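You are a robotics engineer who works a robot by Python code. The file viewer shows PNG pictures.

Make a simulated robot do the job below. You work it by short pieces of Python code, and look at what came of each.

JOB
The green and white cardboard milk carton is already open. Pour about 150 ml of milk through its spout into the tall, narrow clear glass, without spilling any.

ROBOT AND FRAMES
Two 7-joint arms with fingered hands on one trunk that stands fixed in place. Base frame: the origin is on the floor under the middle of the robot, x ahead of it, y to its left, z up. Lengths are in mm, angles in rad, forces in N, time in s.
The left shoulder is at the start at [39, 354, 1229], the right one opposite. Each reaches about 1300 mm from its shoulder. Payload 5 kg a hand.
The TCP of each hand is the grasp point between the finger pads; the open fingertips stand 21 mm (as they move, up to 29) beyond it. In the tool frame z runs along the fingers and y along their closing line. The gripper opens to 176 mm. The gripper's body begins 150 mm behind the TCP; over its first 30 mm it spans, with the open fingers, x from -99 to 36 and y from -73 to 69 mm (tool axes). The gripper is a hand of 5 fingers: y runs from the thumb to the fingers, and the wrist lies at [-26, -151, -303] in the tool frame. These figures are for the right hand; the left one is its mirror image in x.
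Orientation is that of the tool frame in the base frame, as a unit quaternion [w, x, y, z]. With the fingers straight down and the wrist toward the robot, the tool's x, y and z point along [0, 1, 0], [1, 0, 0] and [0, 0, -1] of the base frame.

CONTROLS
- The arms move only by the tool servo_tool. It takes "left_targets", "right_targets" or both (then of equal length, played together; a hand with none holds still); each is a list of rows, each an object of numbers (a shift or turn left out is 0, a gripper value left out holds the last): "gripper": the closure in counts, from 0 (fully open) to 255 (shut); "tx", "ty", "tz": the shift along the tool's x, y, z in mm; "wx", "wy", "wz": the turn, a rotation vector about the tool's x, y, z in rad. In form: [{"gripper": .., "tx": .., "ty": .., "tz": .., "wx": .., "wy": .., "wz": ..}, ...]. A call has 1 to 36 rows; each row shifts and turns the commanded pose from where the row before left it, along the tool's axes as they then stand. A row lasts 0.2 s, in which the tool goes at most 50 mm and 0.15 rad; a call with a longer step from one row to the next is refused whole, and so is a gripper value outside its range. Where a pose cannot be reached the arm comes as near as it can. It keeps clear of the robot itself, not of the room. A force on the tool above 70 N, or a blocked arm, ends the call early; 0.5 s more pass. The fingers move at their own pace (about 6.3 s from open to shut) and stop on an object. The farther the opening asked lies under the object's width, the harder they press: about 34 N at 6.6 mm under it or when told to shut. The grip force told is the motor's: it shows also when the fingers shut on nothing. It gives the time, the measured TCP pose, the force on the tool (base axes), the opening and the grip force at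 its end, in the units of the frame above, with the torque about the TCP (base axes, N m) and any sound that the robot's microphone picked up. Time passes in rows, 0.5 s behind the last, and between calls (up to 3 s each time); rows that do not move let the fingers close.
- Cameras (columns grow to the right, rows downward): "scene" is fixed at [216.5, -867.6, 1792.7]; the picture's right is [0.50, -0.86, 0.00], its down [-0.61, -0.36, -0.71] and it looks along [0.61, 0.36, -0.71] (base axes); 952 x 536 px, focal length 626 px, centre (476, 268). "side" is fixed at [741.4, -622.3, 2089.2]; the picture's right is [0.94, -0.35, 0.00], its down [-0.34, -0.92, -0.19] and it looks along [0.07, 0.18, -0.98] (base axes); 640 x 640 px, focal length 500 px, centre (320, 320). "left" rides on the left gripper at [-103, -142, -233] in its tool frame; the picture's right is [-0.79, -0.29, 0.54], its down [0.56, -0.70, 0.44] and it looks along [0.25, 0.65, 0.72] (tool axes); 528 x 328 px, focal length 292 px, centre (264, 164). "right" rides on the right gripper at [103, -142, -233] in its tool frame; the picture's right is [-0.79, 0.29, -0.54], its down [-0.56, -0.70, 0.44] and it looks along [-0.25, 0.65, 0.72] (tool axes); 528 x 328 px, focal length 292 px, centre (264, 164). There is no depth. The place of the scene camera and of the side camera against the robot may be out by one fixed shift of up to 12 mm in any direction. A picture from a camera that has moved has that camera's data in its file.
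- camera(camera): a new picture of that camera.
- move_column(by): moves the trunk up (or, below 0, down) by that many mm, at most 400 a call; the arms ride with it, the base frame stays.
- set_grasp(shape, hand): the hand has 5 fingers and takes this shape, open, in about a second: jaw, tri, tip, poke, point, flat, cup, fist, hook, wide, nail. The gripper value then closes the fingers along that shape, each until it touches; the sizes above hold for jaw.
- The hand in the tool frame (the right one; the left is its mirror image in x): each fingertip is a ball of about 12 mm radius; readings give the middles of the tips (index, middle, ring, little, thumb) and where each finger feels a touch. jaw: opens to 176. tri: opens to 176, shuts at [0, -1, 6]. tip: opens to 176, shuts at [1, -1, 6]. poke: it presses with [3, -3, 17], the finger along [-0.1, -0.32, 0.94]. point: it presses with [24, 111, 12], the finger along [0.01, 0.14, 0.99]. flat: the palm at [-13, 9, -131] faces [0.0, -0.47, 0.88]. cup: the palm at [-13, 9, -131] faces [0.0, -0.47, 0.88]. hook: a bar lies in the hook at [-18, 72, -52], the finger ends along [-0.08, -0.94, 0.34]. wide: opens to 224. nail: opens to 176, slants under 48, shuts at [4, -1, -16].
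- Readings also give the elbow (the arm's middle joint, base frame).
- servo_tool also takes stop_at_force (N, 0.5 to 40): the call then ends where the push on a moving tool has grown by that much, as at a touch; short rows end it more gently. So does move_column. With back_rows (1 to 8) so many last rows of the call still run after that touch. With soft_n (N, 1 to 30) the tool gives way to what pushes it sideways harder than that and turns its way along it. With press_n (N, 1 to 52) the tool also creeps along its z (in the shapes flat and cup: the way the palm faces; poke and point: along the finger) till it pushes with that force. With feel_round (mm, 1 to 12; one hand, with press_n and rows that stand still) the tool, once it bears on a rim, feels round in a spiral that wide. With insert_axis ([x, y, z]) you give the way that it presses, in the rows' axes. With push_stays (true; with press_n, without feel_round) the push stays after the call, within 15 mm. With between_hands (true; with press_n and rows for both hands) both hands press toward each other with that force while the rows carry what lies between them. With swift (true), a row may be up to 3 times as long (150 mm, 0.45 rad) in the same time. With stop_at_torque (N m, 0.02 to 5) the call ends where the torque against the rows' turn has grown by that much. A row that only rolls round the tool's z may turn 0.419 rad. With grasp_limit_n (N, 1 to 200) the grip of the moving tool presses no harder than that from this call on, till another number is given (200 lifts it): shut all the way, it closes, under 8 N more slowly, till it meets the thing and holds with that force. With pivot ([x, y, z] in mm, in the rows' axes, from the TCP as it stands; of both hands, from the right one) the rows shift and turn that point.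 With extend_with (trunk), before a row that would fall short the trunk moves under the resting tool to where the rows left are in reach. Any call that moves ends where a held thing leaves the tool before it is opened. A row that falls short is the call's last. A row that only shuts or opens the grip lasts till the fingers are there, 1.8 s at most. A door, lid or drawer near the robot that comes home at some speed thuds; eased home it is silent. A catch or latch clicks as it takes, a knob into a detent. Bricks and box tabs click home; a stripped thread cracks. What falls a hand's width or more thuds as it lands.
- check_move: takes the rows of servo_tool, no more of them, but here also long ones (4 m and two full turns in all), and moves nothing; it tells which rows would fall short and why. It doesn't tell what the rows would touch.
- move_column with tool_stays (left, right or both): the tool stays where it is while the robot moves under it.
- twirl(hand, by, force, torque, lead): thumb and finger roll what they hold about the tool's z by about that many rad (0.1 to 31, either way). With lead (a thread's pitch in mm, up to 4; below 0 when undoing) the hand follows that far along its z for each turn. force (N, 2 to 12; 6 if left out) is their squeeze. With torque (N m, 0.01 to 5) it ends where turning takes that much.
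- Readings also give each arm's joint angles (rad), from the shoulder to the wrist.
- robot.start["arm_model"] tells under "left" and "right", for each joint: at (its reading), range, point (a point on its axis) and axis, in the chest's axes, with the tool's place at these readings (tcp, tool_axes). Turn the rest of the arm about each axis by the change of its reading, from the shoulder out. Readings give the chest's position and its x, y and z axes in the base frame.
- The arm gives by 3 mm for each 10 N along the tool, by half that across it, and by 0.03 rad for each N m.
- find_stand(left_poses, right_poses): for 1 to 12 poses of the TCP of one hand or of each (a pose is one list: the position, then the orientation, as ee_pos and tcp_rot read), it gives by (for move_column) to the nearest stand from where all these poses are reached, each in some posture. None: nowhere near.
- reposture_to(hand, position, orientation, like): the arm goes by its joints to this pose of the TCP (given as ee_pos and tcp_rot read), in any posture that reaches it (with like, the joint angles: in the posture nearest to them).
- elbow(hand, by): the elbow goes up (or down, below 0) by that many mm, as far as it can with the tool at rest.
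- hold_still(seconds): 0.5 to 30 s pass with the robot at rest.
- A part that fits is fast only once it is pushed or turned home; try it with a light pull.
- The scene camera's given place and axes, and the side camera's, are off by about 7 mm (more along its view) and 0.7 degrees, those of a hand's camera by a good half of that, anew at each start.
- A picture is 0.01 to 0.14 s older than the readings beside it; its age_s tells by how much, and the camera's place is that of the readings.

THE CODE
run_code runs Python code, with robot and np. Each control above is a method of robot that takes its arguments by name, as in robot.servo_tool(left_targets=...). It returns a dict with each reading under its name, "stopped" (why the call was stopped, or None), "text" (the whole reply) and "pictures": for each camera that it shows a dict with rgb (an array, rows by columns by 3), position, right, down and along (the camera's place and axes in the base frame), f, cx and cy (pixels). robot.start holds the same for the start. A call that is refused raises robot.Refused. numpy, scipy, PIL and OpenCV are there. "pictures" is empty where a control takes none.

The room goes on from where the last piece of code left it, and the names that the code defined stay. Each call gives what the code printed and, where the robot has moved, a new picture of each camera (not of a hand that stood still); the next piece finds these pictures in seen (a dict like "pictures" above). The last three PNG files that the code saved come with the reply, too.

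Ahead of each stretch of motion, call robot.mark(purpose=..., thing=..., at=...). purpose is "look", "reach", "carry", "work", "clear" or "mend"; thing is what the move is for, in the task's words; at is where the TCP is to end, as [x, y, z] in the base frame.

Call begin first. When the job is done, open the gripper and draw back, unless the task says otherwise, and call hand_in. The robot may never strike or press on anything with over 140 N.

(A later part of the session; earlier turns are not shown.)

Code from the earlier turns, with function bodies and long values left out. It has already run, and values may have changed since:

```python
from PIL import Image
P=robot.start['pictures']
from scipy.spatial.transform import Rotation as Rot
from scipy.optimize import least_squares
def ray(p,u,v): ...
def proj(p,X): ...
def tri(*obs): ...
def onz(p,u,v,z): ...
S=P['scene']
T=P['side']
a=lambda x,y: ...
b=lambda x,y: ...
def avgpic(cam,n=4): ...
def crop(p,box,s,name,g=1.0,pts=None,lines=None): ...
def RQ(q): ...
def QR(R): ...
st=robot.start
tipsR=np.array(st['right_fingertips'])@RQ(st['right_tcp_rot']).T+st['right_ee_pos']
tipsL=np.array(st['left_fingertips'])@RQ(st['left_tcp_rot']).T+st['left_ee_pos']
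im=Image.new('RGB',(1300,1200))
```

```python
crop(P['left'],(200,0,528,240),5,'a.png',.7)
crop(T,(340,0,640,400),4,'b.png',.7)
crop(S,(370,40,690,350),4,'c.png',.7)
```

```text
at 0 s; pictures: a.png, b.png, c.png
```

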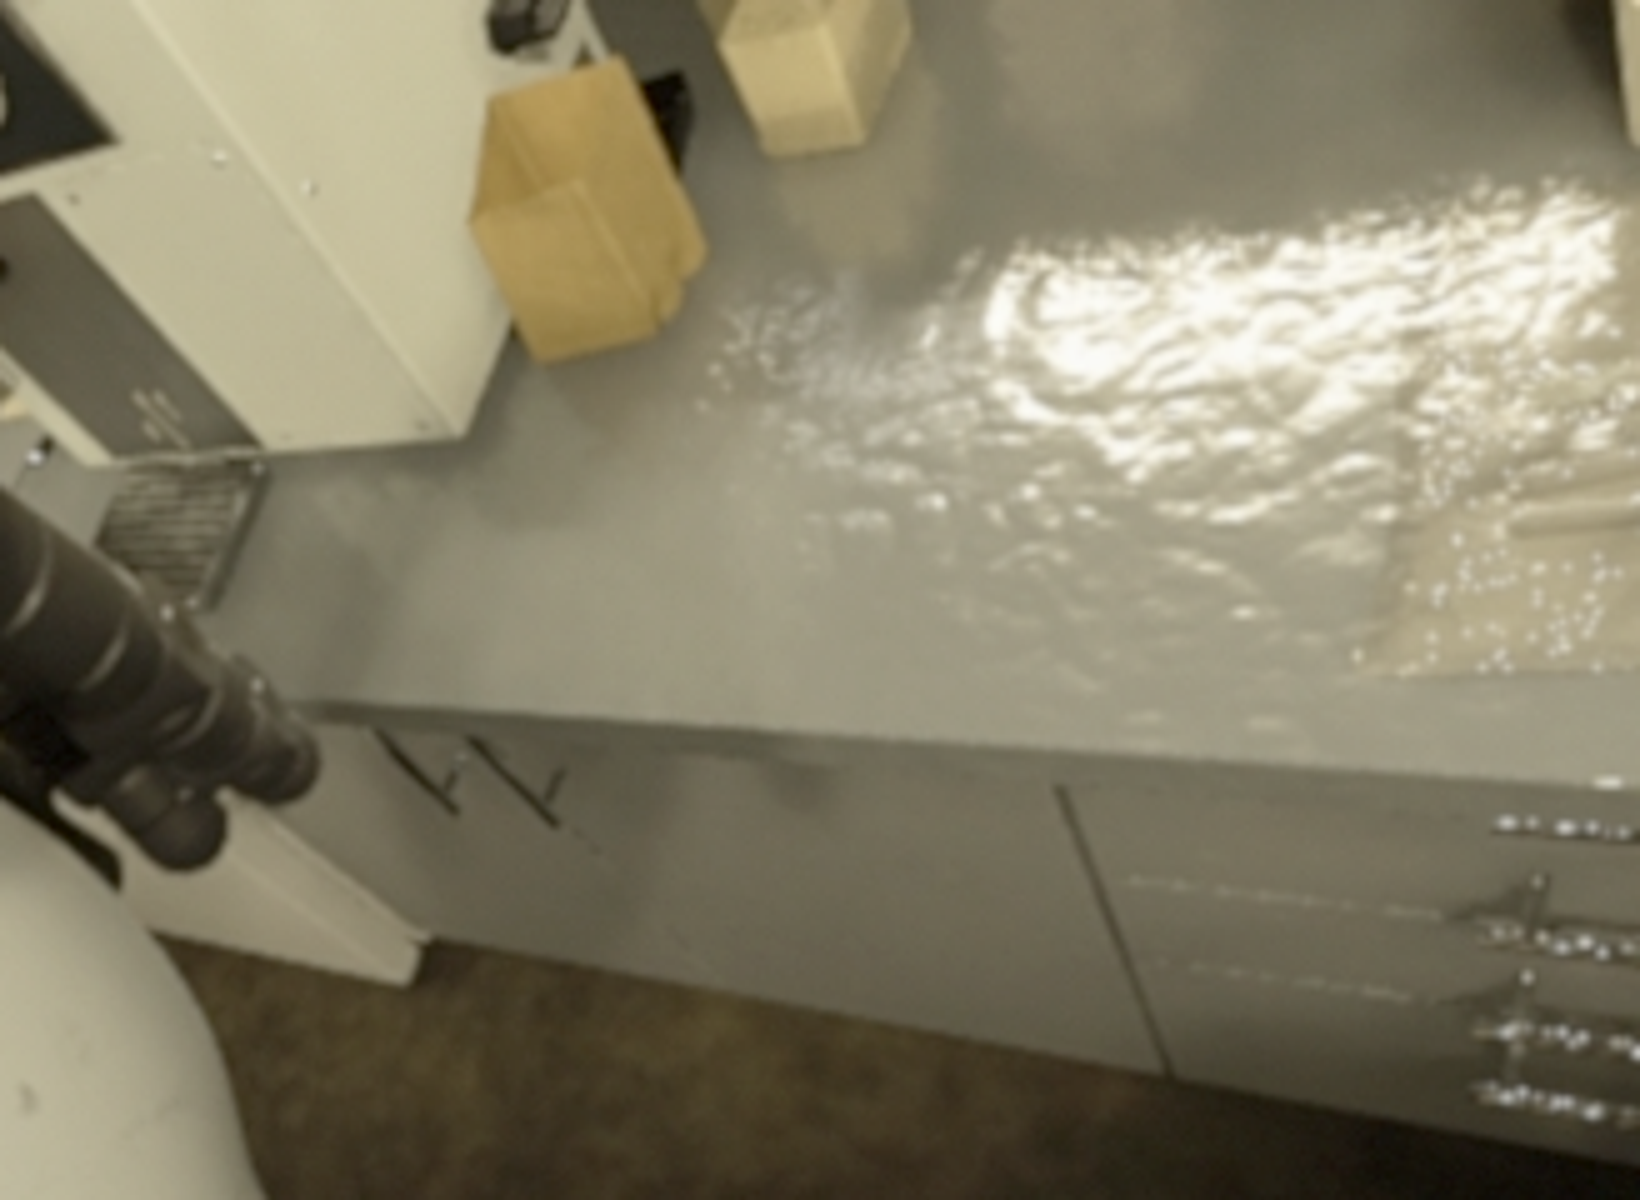

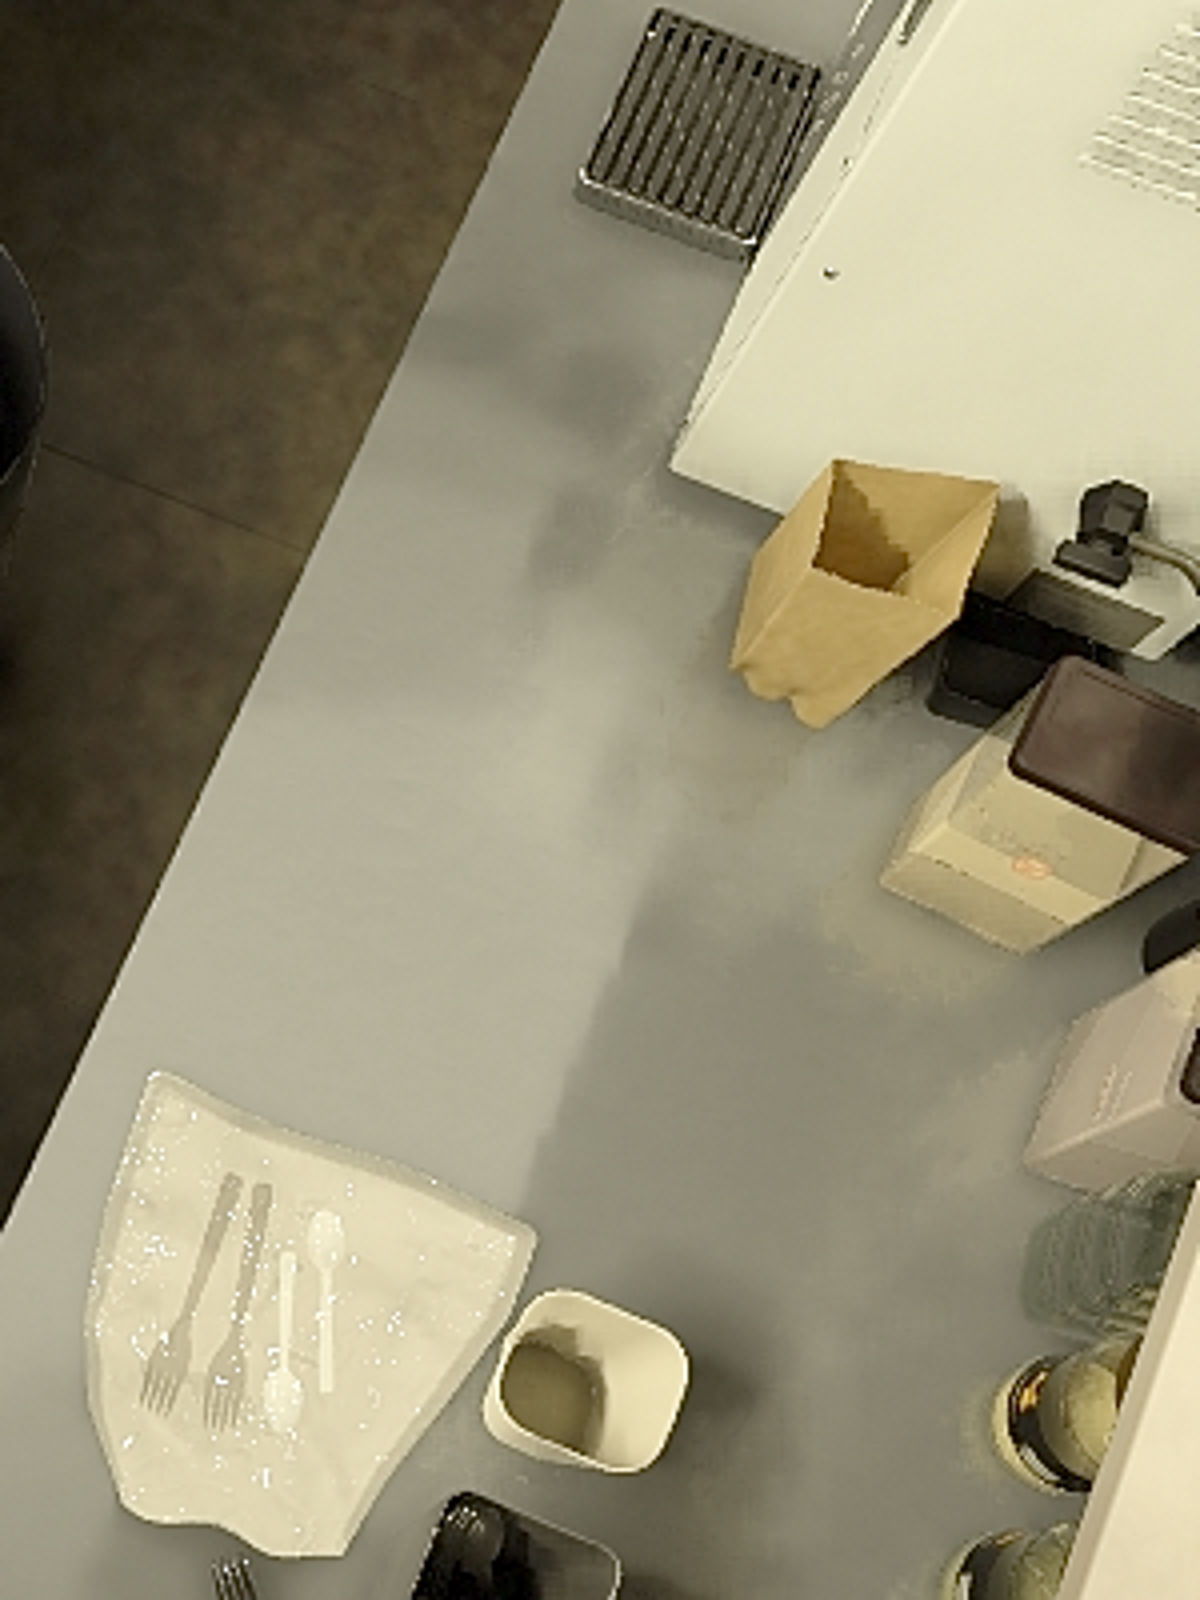

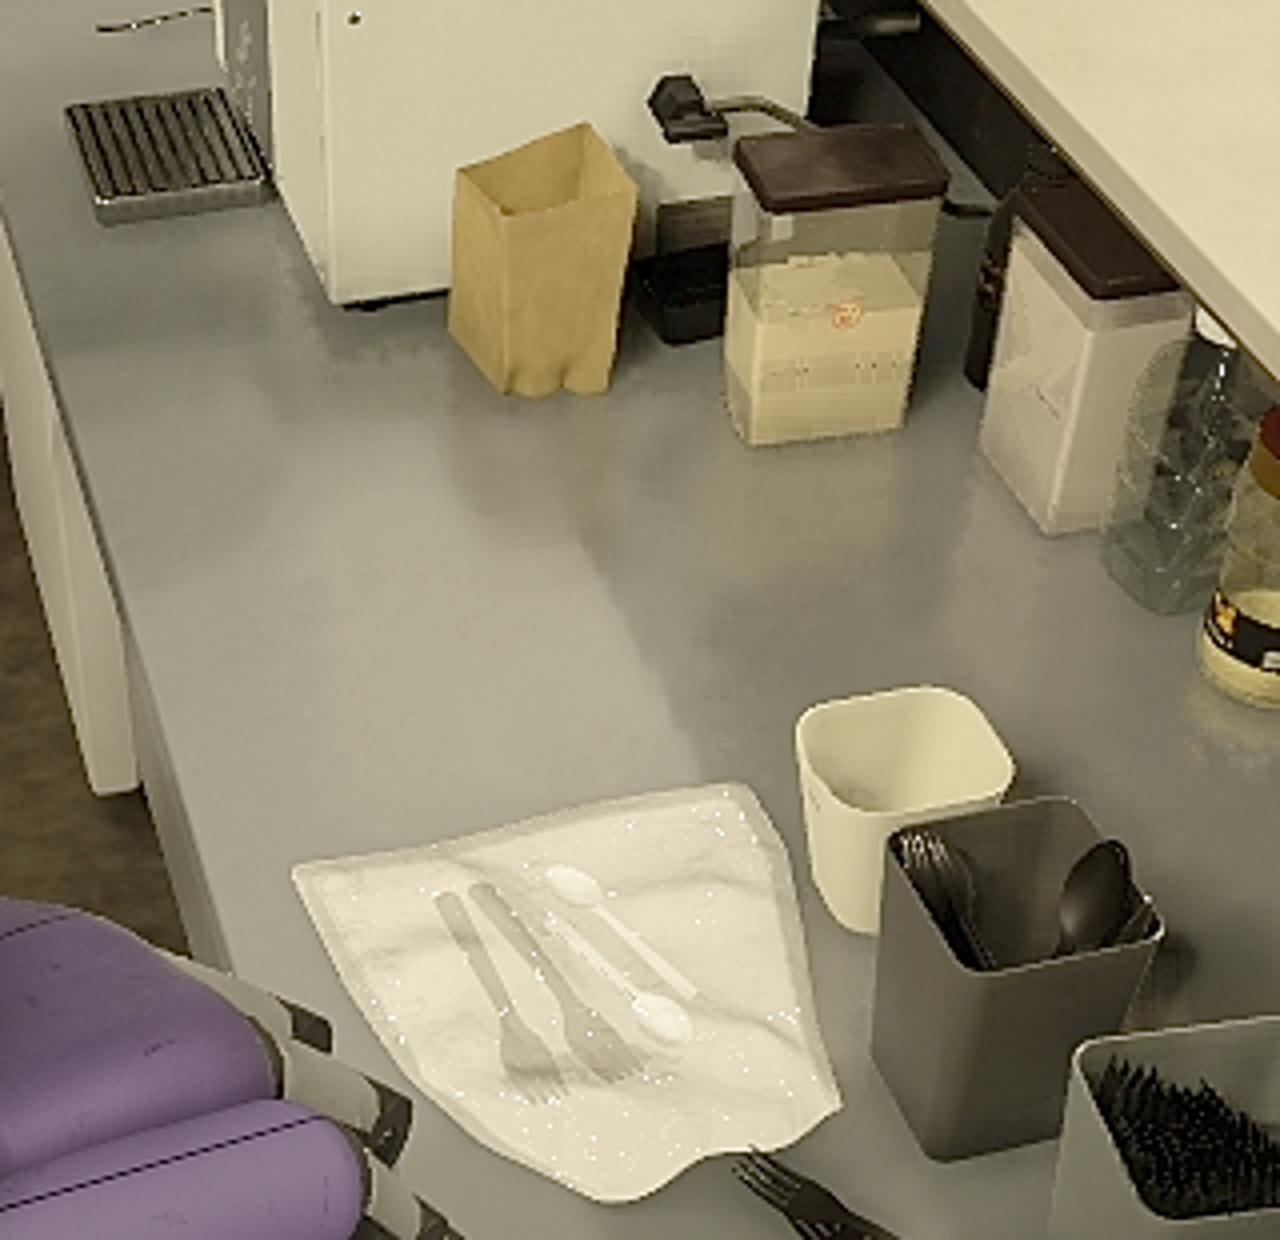

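```python
PICS={'S':('scene',S),'T':('side',T),'L0':('left',P['left']),'R0':('right',P['right'])}
l=lambda x,y:('L0',200+x/5,y/5); t=lambda x,y:('T',340+x/4,y/4); s=lambda x,y:('S',370+x/4,40+y/4); r=lambda x,y:('R0',x/3,y/3)
a=lambda x,y:('S',530+x/5,340+y/5); b=lambda x,y:('T',250+x/5,460+y/5)
a3=lambda x,y:('S',420+x/3,180+y/3); b3=lambda x,y:('T',200+x/3,300+y/3)
TIES=dict(spout=[a(855,222),b(677,459)],c_nl=[a(668,192),b(615,331)],c_nr=[a(812,395),b(560,508)],c_fr=[a(1029,310),b(735,573)],c_fl=[a(877,121),b(790,395)],
 base_nl=[a(528,597),b(570,231)],glassrim=[a(319,583),b(296,282)],glassbot=[a(255,825),b(303,220)],
 fork1=[a3(624,638),b3(601,493),r(855,505)],fork2=[a3(626,576),b3(644,456)],
 nap1=[s(291,868),t(152,1069),r(524,152),l(1348,674)],nap2=[s(843,1106),t(343,1556),r(777,356)],nap3=[s(744,784),t(537,1234)],
 bag1=[s(458,169),t(835,460),l(470,218)],bag2=[s(586,122),t(1000,484),l(490,97)],bag3=[s(638,188),t(958,612),l(620,57)],bag4=[s(503,216),t(812,567),l(578,180)],
 screw=[s(354,18),t(830,272),l(311,187)],mach=[s(333,304),t(670,468),l(462,437)],
 box=[s(750,445),t(880,884),l(863,146)],box2=[s(902,428),t(1022,952),r(787,28)],
 cup=[s(905,750),t(592,1380),r(838,195)],tray=[s(98,205),t(580,180)])
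KNOWN=[(tipsL[4],('S',162.6,102.0)),(tipsL[0],('S',260,53.2)),(tipsL[1],('S',248,49.6)),(tipsL[2],('S',234.6,42.4)),(tipsL[4],('T',192.4,87.5)),(tipsL[0],('T',301.6,58.0)),(tipsR[3],('S',455.7,365)),
 (tipsL[0],l(268,755)),(tipsL[1],l(178,823)),(tipsR[0],r(828,441)),(tipsR[1],r(884,485))]
CN=['scene','side','left','right']
def corr(p,c):
    R=Rot.from_rotvec(c[3:6]).as_matrix()
    A=np.array([p['right'],p['down'],p['along']],float).T
    B=A@R;q=dict(p);q['right'],q['down'],q['along']=B.T;q['position']=np.array(p['position'])+A@c[:3];return q
def BA():
    global CC,XP
    names=list(TIES)
    x0=np.concatenate([np.zeros(27)]+[tri(*[(PICS[k][1],u,v) for k,u,v in TIES[n]])[0] for n in names])
    def f(x):
        C={n:x[6*i:6*i+6] for i,n in enumerate(CN)};sh=x[24:27]
        Q={k:corr(p,C[n]) for k,(n,p) in PICS.items()};X=dict(zip(names,x[27:].reshape(-1,3)));res=[]
        for n in names:
            for k,u,v in TIES[n]: res+=list((proj(Q[k],X[n])-[u,v])/0.5)
        for Y,(k,u,v) in KNOWN: res+=list((proj(Q[k],Y)-[u,v])/1.3)
        for n in CN:
            if n in('scene','side'):
                p=P[n];A=np.array([p['right'],p['down'],p['along']])
                res+=list((C[n][:3]-A@sh)/[4,4,7])+list(C[n][3:]/0.008)
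            else: res+=list(C[n][:3]/[2.5,2.5,4])+list(C[n][3:]/0.005)
        res+=list(sh/6)
        res+=list((X['glassrim']-X['glassbot'])[:2]/1.0)+list((X['c_nl']-X['base_nl'])[:2]/1.5)
        return np.array(res)
    o=least_squares(f,x0,loss='soft_l1',x_scale='jac')
    CC={n:o.x[6*i:6*i+6] for i,n in enumerate(CN)};XP=dict(zip(names,o.x[27:].reshape(-1,3)))
    cov=np.linalg.inv(o.jac.T@o.jac);sd=np.sqrt(np.diag(cov))[27:].reshape(-1,3)
    print('rms',np.sqrt(np.mean(o.fun**2)),'max',np.abs(o.fun).max())
    for n in CN: print(n,CC[n][:3],np.degrees(CC[n][3:]))
    for n,d in zip(names,sd): print(n,XP[n],d)
BA()
Sc=corr(S,CC['scene']);Tc=corr(T,CC['side']);Rc=corr(P['right'],CC['right'])
```

```text
rms 1.0507274935186848 max 10.65185207746411
scene [ 9.22 -2.49 -5.11] [ 0.2  -0.16 -0.07]
side [ 7.95 -0.13  4.56] [-0.2  -0.17 -0.24]
left [-1.17  0.72 -8.86] [-0.15 -0.37 -0.69]
right [0.05 6.08 0.06] [-0.2  -0.11 -0.25]
spout [ 775.5  -890.4  1114.78] [3.85 4.   4.02]
c_nl [ 770.73 -844.84 1101.29] [3.7  3.77 3.99]
c_nr [ 729.66 -895.98 1099.84] [3.79 4.1  4.23]
c_fr [ 781.43 -937.37 1102.17] [4.04 4.26 4.19]
c_fl [ 822.89 -887.   1101.02] [4.11 3.98 4.23]
base_nl [ 771.15 -846.14  882.27] [3.86 3.9  5.61]
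glassrim [ 659.2  -800.87 1027.15] [3.35 3.71 4.64]
glassbot [ 659.09 -800.91  880.89] [3.41 3.76 5.75]
fork1 [ 884.76 -790.48  880.47] [4.22 3.45 5.2 ]
fork2 [ 926.1  -776.15  881.75] [4.36 3.44 5.46]
nap1 [1011.99 -329.1   878.28] [3.91 2.25 4.94]
nap2 [1007.6  -649.42  874.37] [4.48 2.85 6.33]
nap3 [1193.97 -508.78  878.54] [5.2  2.53 5.48]
bag1 [1501.04 -150.01 1007.56] [7.12 3.36 5.19]
bag2 [1576.45 -202.74 1019.65] [7.88 3.38 5.33]
bag3 [1516.36 -270.28 1020.63] [7.26 3.09 5.16]
bag4 [1455.01 -209.61 1012.74] [6.66 3.   4.94]
screw [1483.37  -84.77 1099.77] [6.71 3.5  4.47]
mach [1473.16  -69.76  898.78] [7.34 3.9  6.21]
box [1490.32 -373.85  879.15] [7.53 2.95 6.3 ]
box2 [1550.7  -449.74  885.54] [8.46 3.3  7.25]
cup [1153.28 -606.03  977.  ] [4.78 2.57 4.44]
tray [1507.03  149.76  895.26] [8.55 6.33 7.49]
at 0 s; pictures: none, as the robot has not moved
```

```python
for Y,(k,u,v) in KNOWN: print(k,proj(corr(PICS[k][1],CC[PICS[k][0]]),Y)-[u,v])
for n in TIES:
    e=[np.round(proj(corr(PICS[k][1],CC[PICS[k][0]]),XP[n])-[u,v],1) for k,u,v in TIES[n]]
    if np.abs(e).max()>1: print(n,e)
cs=np.array([XP[k] for k in('c_nl','c_nr','c_fr','c_fl')]);C0=cs.mean(0)
U=(cs[2]+cs[3]-cs[0]-cs[1])/2;V=(cs[0]+cs[3]-cs[1]-cs[2])/2
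print(C0,np.linalg.norm(U),np.linalg.norm(V),np.degrees(np.arctan2(U[1],U[0])),np.degrees(np.arctan2(V[1],V[0]))-90)
yaw=np.radians(-39);U=np.array([np.cos(yaw),np.sin(yaw),0]);Z=np.array([0,0,1.]);V=np.cross(Z,U)
uv=lambda X:np.array([(X-C0)@U,(X-C0)@V,X[2]])
W=lambda u,v,z:C0*[1,1,0]+u*U+v*V+z*Z
A3=lambda x,y:(Sc,420+x/3,180+y/3); B3=lambda x,y:(Tc,200+x/3,300+y/3)
print('glass',uv(XP['glassrim']))
for n,o in dict(h1=(A3(660,368),B3(722,424)),h2=(A3(720,497),B3(660,548)),h3=(A3(900,470),B3(795,619)),h4=(A3(828,343),B3(855,500)),h5=(A3(583,310),B3(718,333))).items():
    X,e=tri(*o);print(n,uv(X),e)
for n,q in dict(corner=(50,847),edge=(430,0),end=(340,990),cap=(212,737),stackbase=(730,826)).items(): print(n,uv(onz(*B3(*q),880)))
def circ(c,r,n=60):
    t=np.linspace(0,2*np.pi,n);return np.array(c)+np.c_[r*np.cos(t),r*np.sin(t),0*t]
def fitcirc(obs,x0):
    def f(x): return [np.linalg.norm(onz(p,u,v,x[2])[:2]-x[:2])-x[3] for p,u,v in obs]
    o=least_squares(f,x0);return o.x,np.abs(o.fun).max()
A5=lambda x,y:(Sc,530+x/5,340+y/5); B5=lambda x,y:(Tc,250+x/5,460+y/5)
g,e=fitcirc([A5(202,570),A5(300,475),A5(436,595),A5(340,690),A5(240,655),A5(405,518),B5(217,280),B5(295,200),B5(375,280),B5(296,365)],[659,-800,1027,33]);print('glass rim',g,e)
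gb,e=fitcirc([A5(250,727),A5(158,840),A5(260,926),A5(345,885),A5(190,900),B5(303,150),B5(303,288),B5(238,215),B5(370,215)],[659,-800,880,33]);print('glass bot',gb,e)
m1,e=fitcirc([A5(810,920),A5(930,820),A5(1105,950),A5(1040,865),A5(840,855),B5(393,690),B5(485,587),B5(581,690),B5(487,790)],[670,-980,985,42]);print('mug1',uv(m1[:3]),m1[3],e)
m2,e=fitcirc([A3(1023,895),A3(1085,837),A3(1198,940),A3(1135,1000),B5(705,742),B5(797,642),B5(897,745),B5(803,846)],[780,-1040,985,42]);print('mug2',uv(m2[:3]),m2[3],e)
crop(Sc,(545,420,635,536),10,'a.png',.6,lines=[circ(g[:3],g[3]),circ(gb[:3],gb[3])])
crop(Sc,(660,355,750,430),14,'b.png',.6)
crop(Tc,(280,480,420,580),10,'c.png',.6,lines=[circ(g[:3],g[3]),circ(gb[:3],gb[3])])
```

```text
S [0.27 0.08]
S [-0.33  0.56]
S [-1.3   0.74]
S [-0.22  0.51]
T [-0.57 -1.03]
T [-1.14 -0.78]
S [13.85 -3.73]
L0 [ 0.28 -0.53]
L0 [-0.26  0.18]
R0 [0.13 1.26]
R0 [-0.22  0.81]
nap2 [array([0. , 0.9]), array([-0. , -0.3]), array([ 0.6, -1.2])]
[ 776.18 -891.3  1101.08] 66.68239264249696 65.41099326868937 -38.80169119643548 -39.110114839736134
glass [-147.82   -3.34 1027.15]
h1 [  62.16  222.75 1018.4 ] [0.1, 0.1]
h2 [  43.68  130.9  1020.33] [1.1, 1.1]
h3 [ 144.99  115.56 1016.16] [0.2, 0.2]
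h4 [ 160.83  204.05 1020.21] [1.1, 1.1]
h5 [  44.58  280.72 1015.19] [2.0, 2.0]
corner [-292.28 -228.12  880.  ]
edge [-228.08  476.17  880.  ]
end [ -56.93 -249.82  880.  ]
cap [-204.41 -117.18  880.  ]
stackbase [181.66 -50.92 880.  ]
glass rim [ 659.36 -800.46 1028.44   31.45] 0.6223302502064172
glass bot [ 659.5  -800.67  879.74   30.52] 0.8792858492147957
mug1 [ -20.97 -136.02  973.45] 38.412305341222066 0.4959861759083495
mug2 [ 106.51 -114.41  973.44] 38.71265826858287 0.9384887864450846
at 0 s; pictures: a.png, b.png, c.png
```

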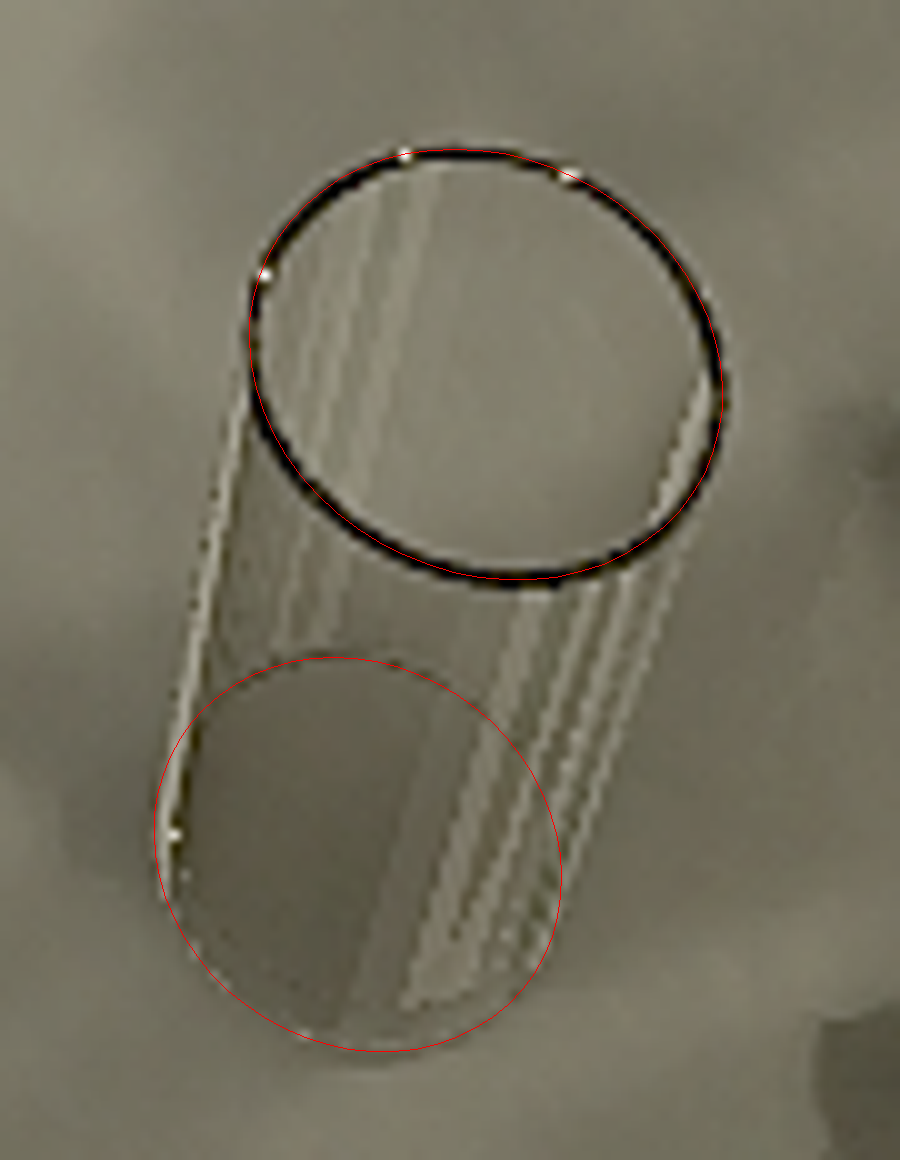

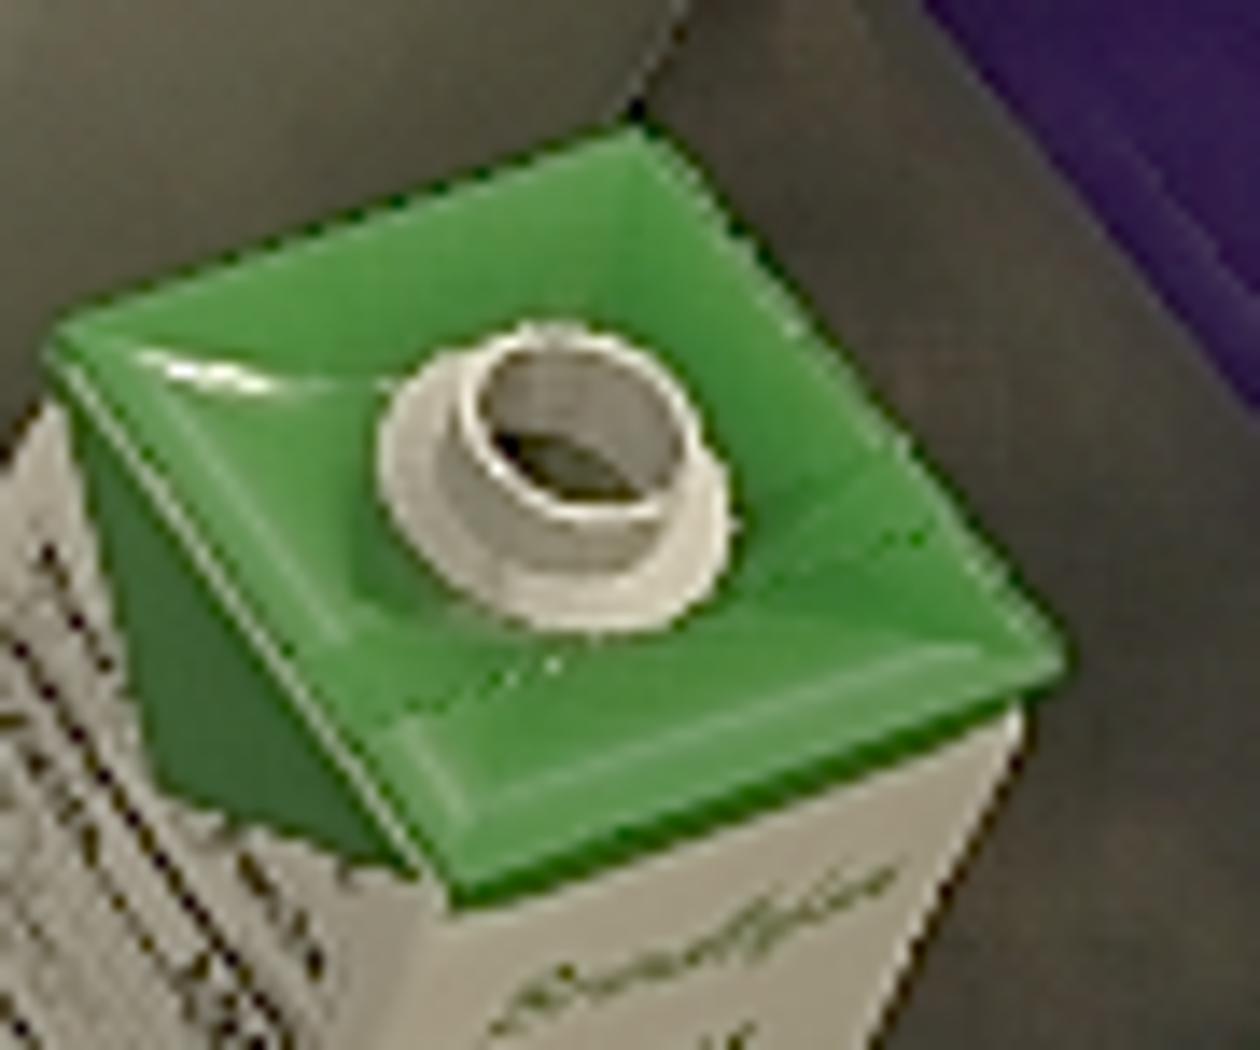

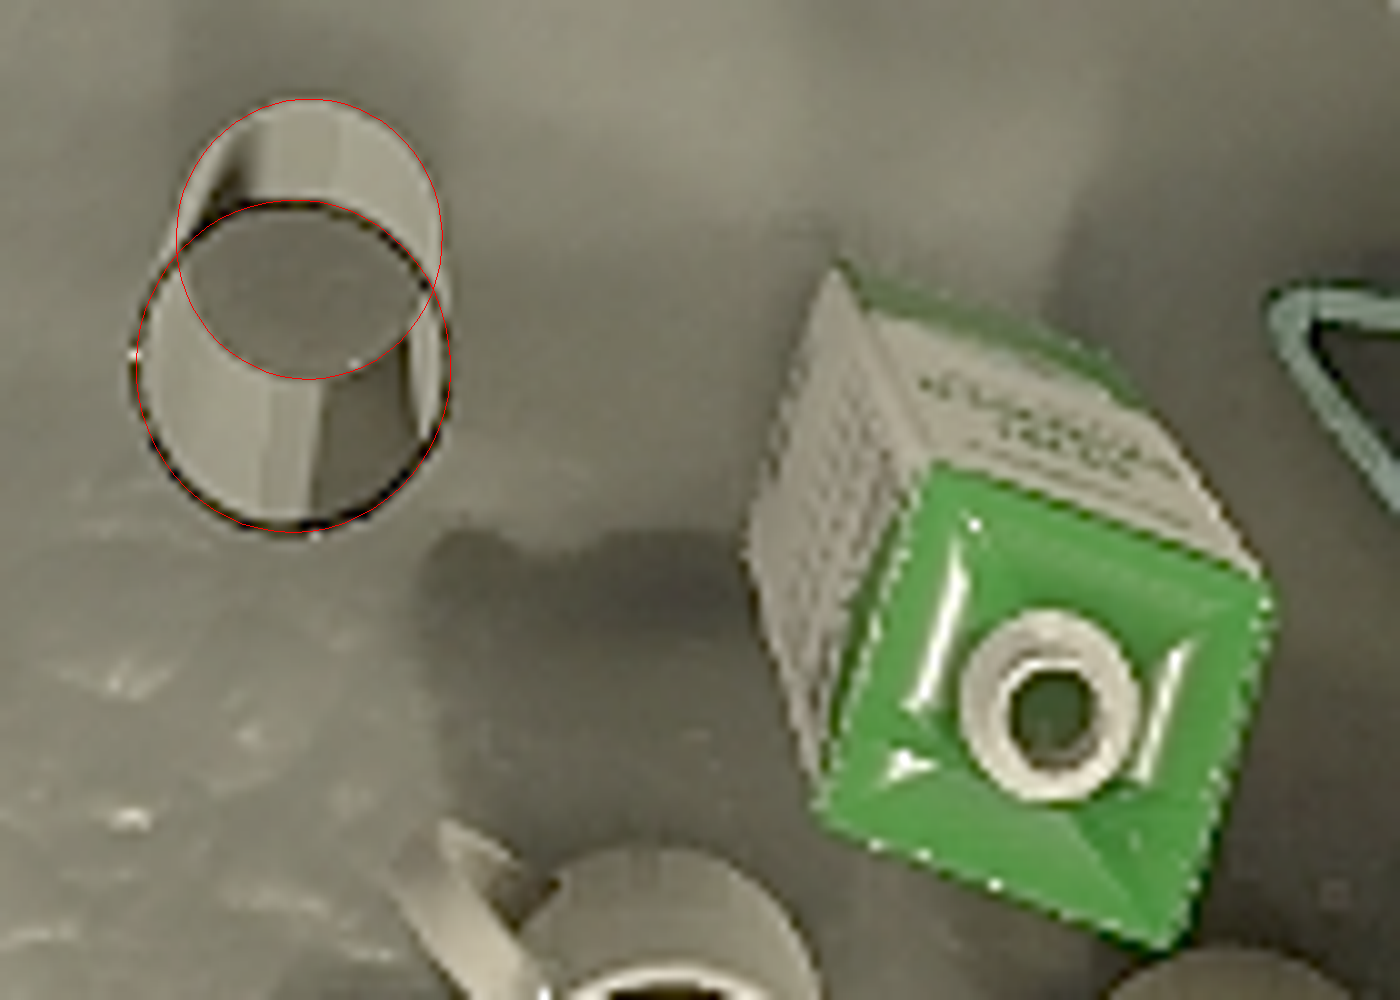

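```python
KNOWN[6]=(tipsR[2],('S',455.7,365))
import io,contextlib
with contextlib.redirect_stdout(io.StringIO()): BA()
Sc=corr(S,CC['scene']);Tc=corr(T,CC['side'])
C0=np.mean([XP[k] for k in('c_nl','c_nr','c_fr','c_fl')],0);G=XP['glassrim'].copy();print(C0,G,XP['spout'])
rv=lambda v:Rot.from_rotvec(v).as_matrix()
def rows_of(poses,cur,grip=None):
    p,R=cur;out=[]
    for i,(p2,R2) in enumerate(poses):
        t=R.T@(p2-p);w=Rot.from_matrix(R.T@R2).as_rotvec()
        row=dict(zip(('tx','ty','tz','wx','wy','wz'),map(float,np.r_[t,w])))
        if grip is not None: row['gripper']=float(grip[i] if hasattr(grip,'__len__') else grip)
        out.append(row);p,R=p2,R2
    return out
pose=lambda r:(np.array(r['right_ee_pos'],float),RQ(r['right_tcp_rot']))
phi=np.radians(48);D=92;SH=7
zt=V*np.cos(phi)-Z*np.sin(phi);Rg=np.c_[np.cross(U,zt),U,zt]
pg=C0+V*SH-Z*D
pre=pg-zt*150
lip0=C0+Z*14+V*10
lipT=Rg.T@(lip0-pg)
def pourpose(th,psi=0,back=12,h=38):
    Rz=rv(Z*np.radians(psi));R=Rz@rv(-U*np.radians(th))@Rg
    L=G-Rz@V*back+Z*h
    return L-R@lipT,R
cur=pose(robot.start)
for psi in (0,20,35):
    ps=[(pre,Rg),(pg,Rg),(pg+Z*150,Rg),pourpose(45,psi,20,90),pourpose(70,psi),pourpose(85,psi),pourpose(98,psi)]
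    print(psi,robot.check_move(right_targets=rows_of(ps,cur))['text'])
AM=robot.start['arm_model']['right'];CH=np.array(robot.start['chest axes']).T;CP=np.array(robot.start['chest position'])
def fk(q):
    R=np.eye(3);t=np.zeros(3);pts=[]
    for i in range(7):
        p=np.array(AM['point'][i]);Ri=rv(np.array(AM['axis'][i])*(q[i]-AM['at'][i]))
        pts.append(CH@(R@p+t)+CP);t=R@(p-Ri@p)+t;R=R@Ri
    return CH@(R@np.array(AM['tcp'])+t)+CP,CH@R@np.array(AM['tool_axes']).T,np.array(pts)
def ik(p,R,q0):
    f=lambda q:np.r_[(fk(q)[0]-p)/100,Rot.from_matrix(R.T@fk(q)[1]).as_rotvec()*3,0.02*(q-q0)]
    rg=np.array(AM['range']);return least_squares(f,np.clip(q0,rg[:,0]+.01,rg[:,1]-.01),bounds=(rg[:,0],rg[:,1])).x
for psi in (0,25):
    q=np.array(robot.start['right_joint angles'])
    for p,R in [(pre,Rg),(pg,Rg),(pg+Z*150,Rg),pourpose(45,psi,20,90),pourpose(70,psi),pourpose(85,psi),pourpose(98,psi)]:
        q=ik(p,R,q);F=fk(q);print(q,'tcp',uv(p),'elb',uv(F[2][3]),'wr',uv(F[2][5]),round(np.linalg.norm(F[0]-p),1))
```

```text
[ 769.27 -888.49 1099.25] [ 653.19 -797.12 1025.34] [ 768.58 -887.6  1112.95]
0 every row is in reach
right fingertips at the last pose, as now bent (base frame): [[658.0, -950.0, 1070.0], [646.0, -963.0, 1094.0], [641.0, -972.0, 1122.0], [645.0, -961.0, 1163.0], [498.0, -827.0, 1080.0]]
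20 every row is in reach
right fingertips at the last pose, as now bent (base frame): [[709.0, -939.0, 1070.0], [704.0, -955.0, 1094.0], [701.0, -966.0, 1122.0], [702.0, -954.0, 1163.0], [518.0, -878.0, 1080.0]]
35 every row is in reach
right fingertips at the last pose, as now bent (base frame): [[744.0, -919.0, 1070.0], [743.0, -937.0, 1094.0], [743.0, -947.0, 1122.0], [741.0, -935.0, 1163.0], [543.0, -910.0, 1080.0]]
[ 0.36  1.23  0.45  1.31  1.4  -1.3   0.54] tcp [  -0.    -93.37 1118.72] elb [-547.39 -369.19 1094.67] wr [-150.76 -315.36 1326.05] 0.0
[ 0.33  1.09  0.34  1.43  1.27 -1.16  0.63] tcp [  -0.      7.   1007.25] elb [-554.01 -338.27 1025.08] wr [-150.72 -215.01 1214.58] 0.0
[ 0.64  1.21  0.17  1.39  1.3  -1.31  0.71] tcp [  -0.      7.   1157.25] elb [-514.15 -332.51 1104.04] wr [-150.74 -215.01 1364.56] 0.0
[ 0.63  1.82 -0.49  1.9   1.24 -1.22  0.97] tcp [-147.71  -99.12 1042.5 ] elb [-618.75 -442.67 1336.85] wr [-298.37 -109.47 1346.12] 0.0
[-0.09  2.08 -0.06  1.92  1.16 -1.28  1.09] tcp [-147.71 -114.68 1029.9 ] elb [-570.48 -336.09 1464.23] wr [-298.43    4.17 1309.44] 0.0
[-0.28  2.25  0.02  1.9   1.17 -1.38  1.09] tcp [-147.71 -119.9  1057.09] elb [-548.49 -255.87 1512.63] wr [-298.42   67.28 1296.33] 0.0
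[-0.41  2.39  0.05  1.87  1.17 -1.47  1.07] tcp [-147.71 -118.6  1081.06] elb [-531.62 -182.86 1534.9 ] wr [-298.42  117.61 1272.06] 0.0
[ 0.36  1.23  0.45  1.31  1.4  -1.3   0.54] tcp [  -0.    -93.37 1118.72] elb [-547.39 -369.19 1094.67] wr [-150.76 -315.36 1326.05] 0.0
[ 0.33  1.09  0.34  1.43  1.27 -1.16  0.63] tcp [  -0.      7.   1007.25] elb [-554.01 -338.27 1025.08] wr [-150.72 -215.01 1214.58] 0.0
[ 0.64  1.21  0.17  1.39  1.3  -1.31  0.71] tcp [  -0.      7.   1157.25] elb [-514.15 -332.51 1104.04] wr [-150.74 -215.01 1364.56] 0.0
[ 0.23  1.26  0.41  1.71  1.1  -1.54  0.18] tcp [-106.68  -90.02 1042.5 ] elb [-560.04 -383.59 1097.1 ] wr [-238.89 -163.1  1346.09] 0.0
[ 0.2   1.39  0.19  1.89  0.8  -1.52  0.27] tcp [-100.11 -104.13 1029.9 ] elb [-558.7  -398.76 1150.64] wr [-286.97  -60.09 1309.41] 0.0
[ 0.46  1.34 -0.08  1.96  0.55 -1.66  0.18] tcp [ -97.9  -108.86 1057.09] elb [-538.22 -372.97 1133.83] wr [-313.64   -2.95 1296.29] 0.0
[ 0.59  1.28 -0.25  2.01  0.31 -1.75  0.08] tcp [ -98.45 -107.68 1081.06] elb [-523.48 -349.81 1116.67] wr [-334.9    42.67 1272.02] 0.0
at 0 s; pictures: scene, side
```

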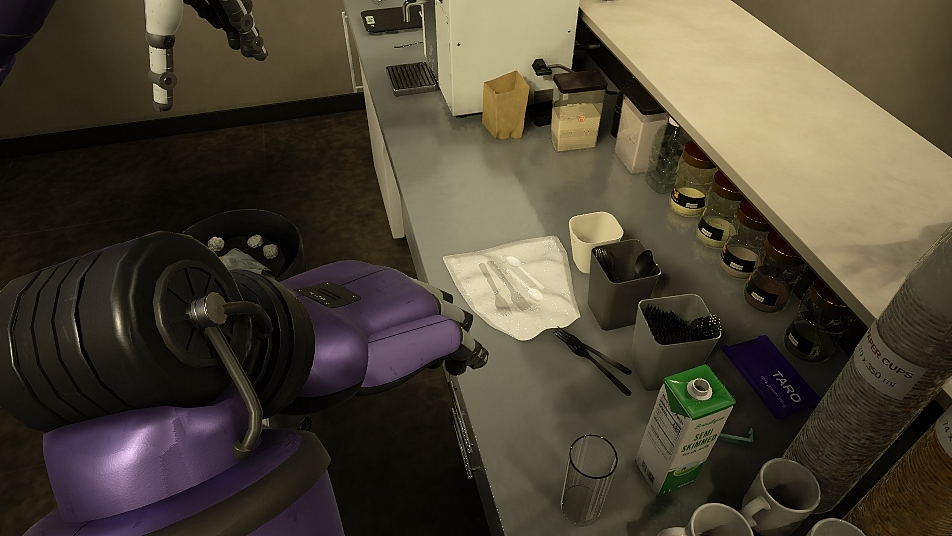

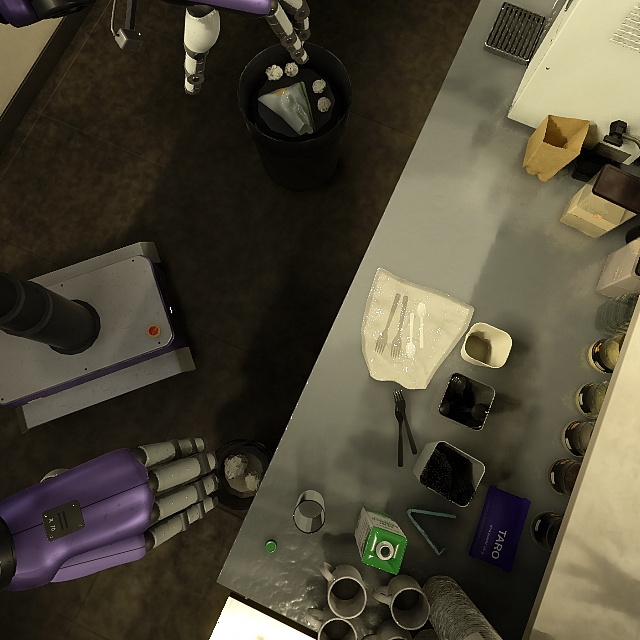

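```python
for n,q in dict(brown=(665,987),brownL=(632,1003),brownR=(700,1003),white=(730,826),whiteL=(675,860),whiteR=(775,845),w2=(715,1015),w3=(900,1015)).items(): print(n,uv(onz(*B3(*q),878)),uv(onz(*B3(*q),1200)))
def cyl(u,v,r,z0,z1,n=6): return [circ(W(u,v,z),r) for z in np.linspace(z0,z1,n)]
L=cyl(182,-98,46,878,1400)+cyl(172,-222,46,878,1400)
crop(Sc,(720,180,952,536),3,'a.png',.6,lines=L)
crop(Tc,(300,540,560,640),5,'b.png',.6,lines=L)
crop(corr(P['right'],CC['right']),(300,0,528,328),3,'c.png',.6,lines=L)
```

```text
brown [ 165.98 -172.18  878.  ] [  71.26  -75.1  1200.  ]
brownL [ 146.11 -189.97  878.  ] [  56.7   -88.14 1200.  ]
brownR [ 193.14 -174.32  878.  ] [  91.16  -76.67 1200.  ]
white [181.48 -52.14 878.  ] [  82.61   12.85 1200.  ]
whiteL [149.13 -87.52 878.  ] [  58.91  -13.08 1200.  ]
whiteR [216.72 -54.2  878.  ] [ 108.43   11.34 1200.  ]
w2 [ 205.68 -178.51  878.  ] [ 100.34  -79.74 1200.  ]
w3 [ 333.43 -135.99  878.  ] [ 193.95  -48.58 1200.  ]
at 0 s; pictures: a.png, b.png, c.png
```

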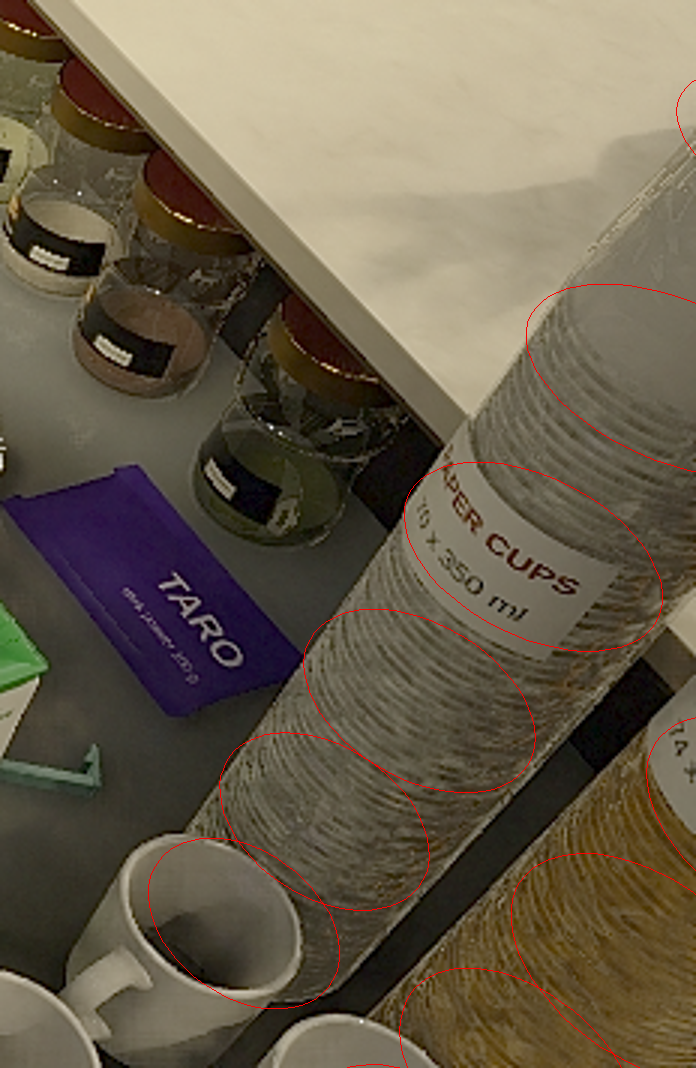

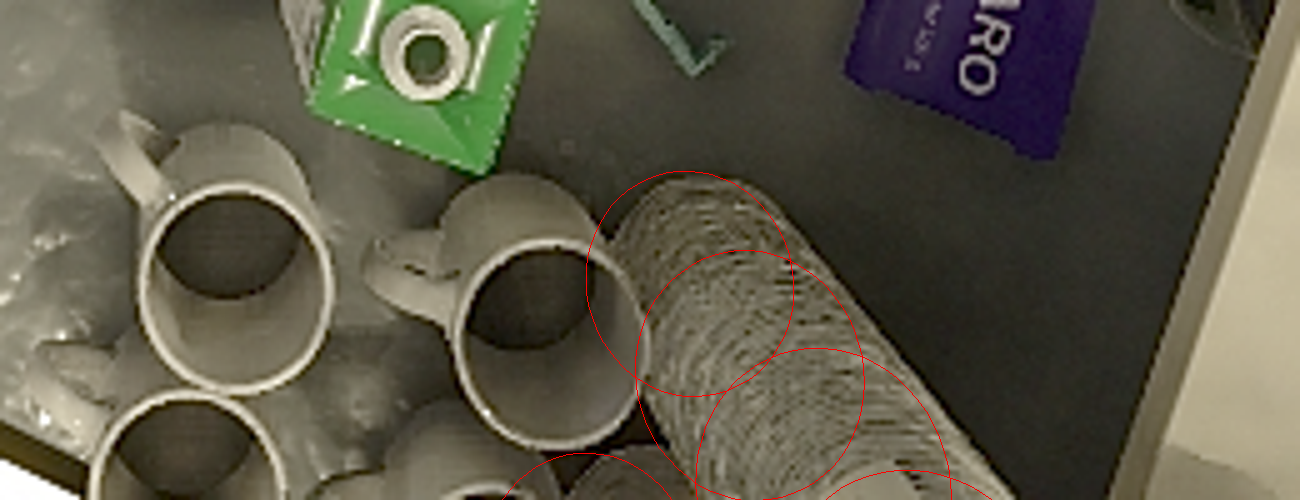

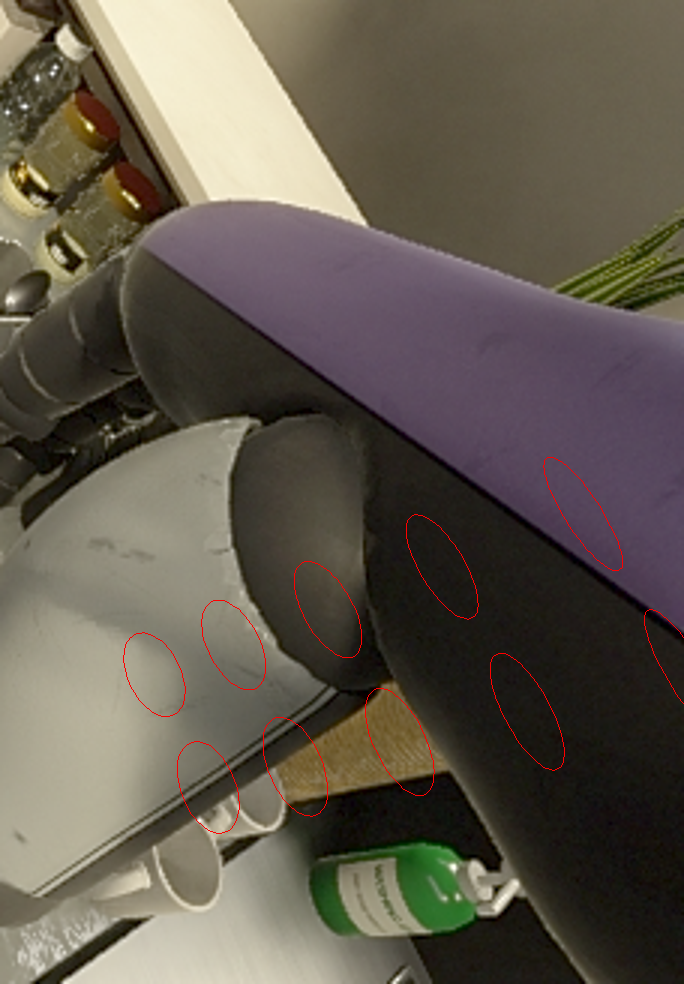

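```python
def ease(n):
    s=np.arange(1,n+1)/n;return s*s*(3-2*s)
def seg(A,B,ss):
    w=Rot.from_matrix(A[1].T@B[1]).as_rotvec()
    return [(A[0]+(B[0]-A[0])*s,A[1]@rv(w*s)) for s in ss]
def show(r):
    print({k:v for k,v in r.items() if k not in('pictures','text') and not k.startswith('left')})
CMD=pose(robot.start)
def go(ps,grip=None,**kw):
    global CMD,last
    last=robot.servo_tool(right_targets=rows_of(ps,CMD,grip),**kw);CMD=ps[-1]
    return last
def err(r):
    p,R=pose(r);print('err',p-CMD[0],np.degrees(Rot.from_matrix(R@CMD[1].T).as_rotvec()))
pre=pg-V*85+Z*125
robot.mark(purpose='reach',thing='milk carton',at=pg.tolist())
r1=go(seg(CMD,(pre,Rg),ease(18)),grip=np.minimum(110,np.arange(1,19)*8))
show(r1);err(r1)
def box(c,R=None,w=33,h=222):
    R=np.c_[U,V,Z] if R is None else R
    t=np.array([[-w,w,0],[-w,-w,0],[w,-w,0],[w,w,0],[-w,w,0]],float);bt=t-[0,0,h]
    Ls=[t,bt]+[np.array([t[i],bt[i]]) for i in range(4)]+[circ([0,0,14],11)]
    return [x@R.T+c for x in Ls]
crop(corr(r1['pictures']['right'],CC['right']),(0,0,528,328),3,'a.png',.7,lines=box(C0)+[circ(G,31.5)])
```

```text
{'stopped': None, 'clock': 4.9, 'right_ee_pos': [719.7, -950.0, 1136.0], 'right_tcp_rot': [-0.152, 0.843, 0.401, 0.324], 'right_force': [0.3, 0.2, 0.2], 'right_torque': [0.01, 0.04, 0.05], 'right_width': 100.0, 'right_gripper_force': 0.0, 'right_shape': 'jaw', 'right_fingertips': [[10.4, 61.2, 7.5], [-18.3, 62.9, 6.6], [-47.3, 64.0, -0.4], [-75.5, 66.8, -20.9], [-0.2, -64.2, 5.2]], 'right_joint angles': [0.37, 1.213, 0.504, 1.363, 1.358, -1.351, 0.571], 'right_elbow': [117.0, -828.4, 1088.4], "right joints allow a turn about the tool's z of": [1.745, -1.222], 'trunk travel left (down, up)': [-388.0, 413.0], 'chest position': [35.2, -0.9, 1231.6], 'chest axes': [[0.9959, 0.0002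, -0.0903], [-0.0002, 1.0, 0.0001], [0.0903, -0.0001, 0.9959]]}
err [-0.49 -0.89  3.75] [-0.17 -0.13 -0.2 ]
Traceback (most recent call last):
  File "code9", line 25, in <module>
    crop(corr(r1['pictures']['right'],CC['right']),(0,0,528,328),3,'a.png',.7,lines=box(C0)+[circ(G,31.5)])
              ~~~~~~~~~~~~~~^^^^^^^^^
KeyError: 'right'
at 5 s; pictures: scene, right, side
```

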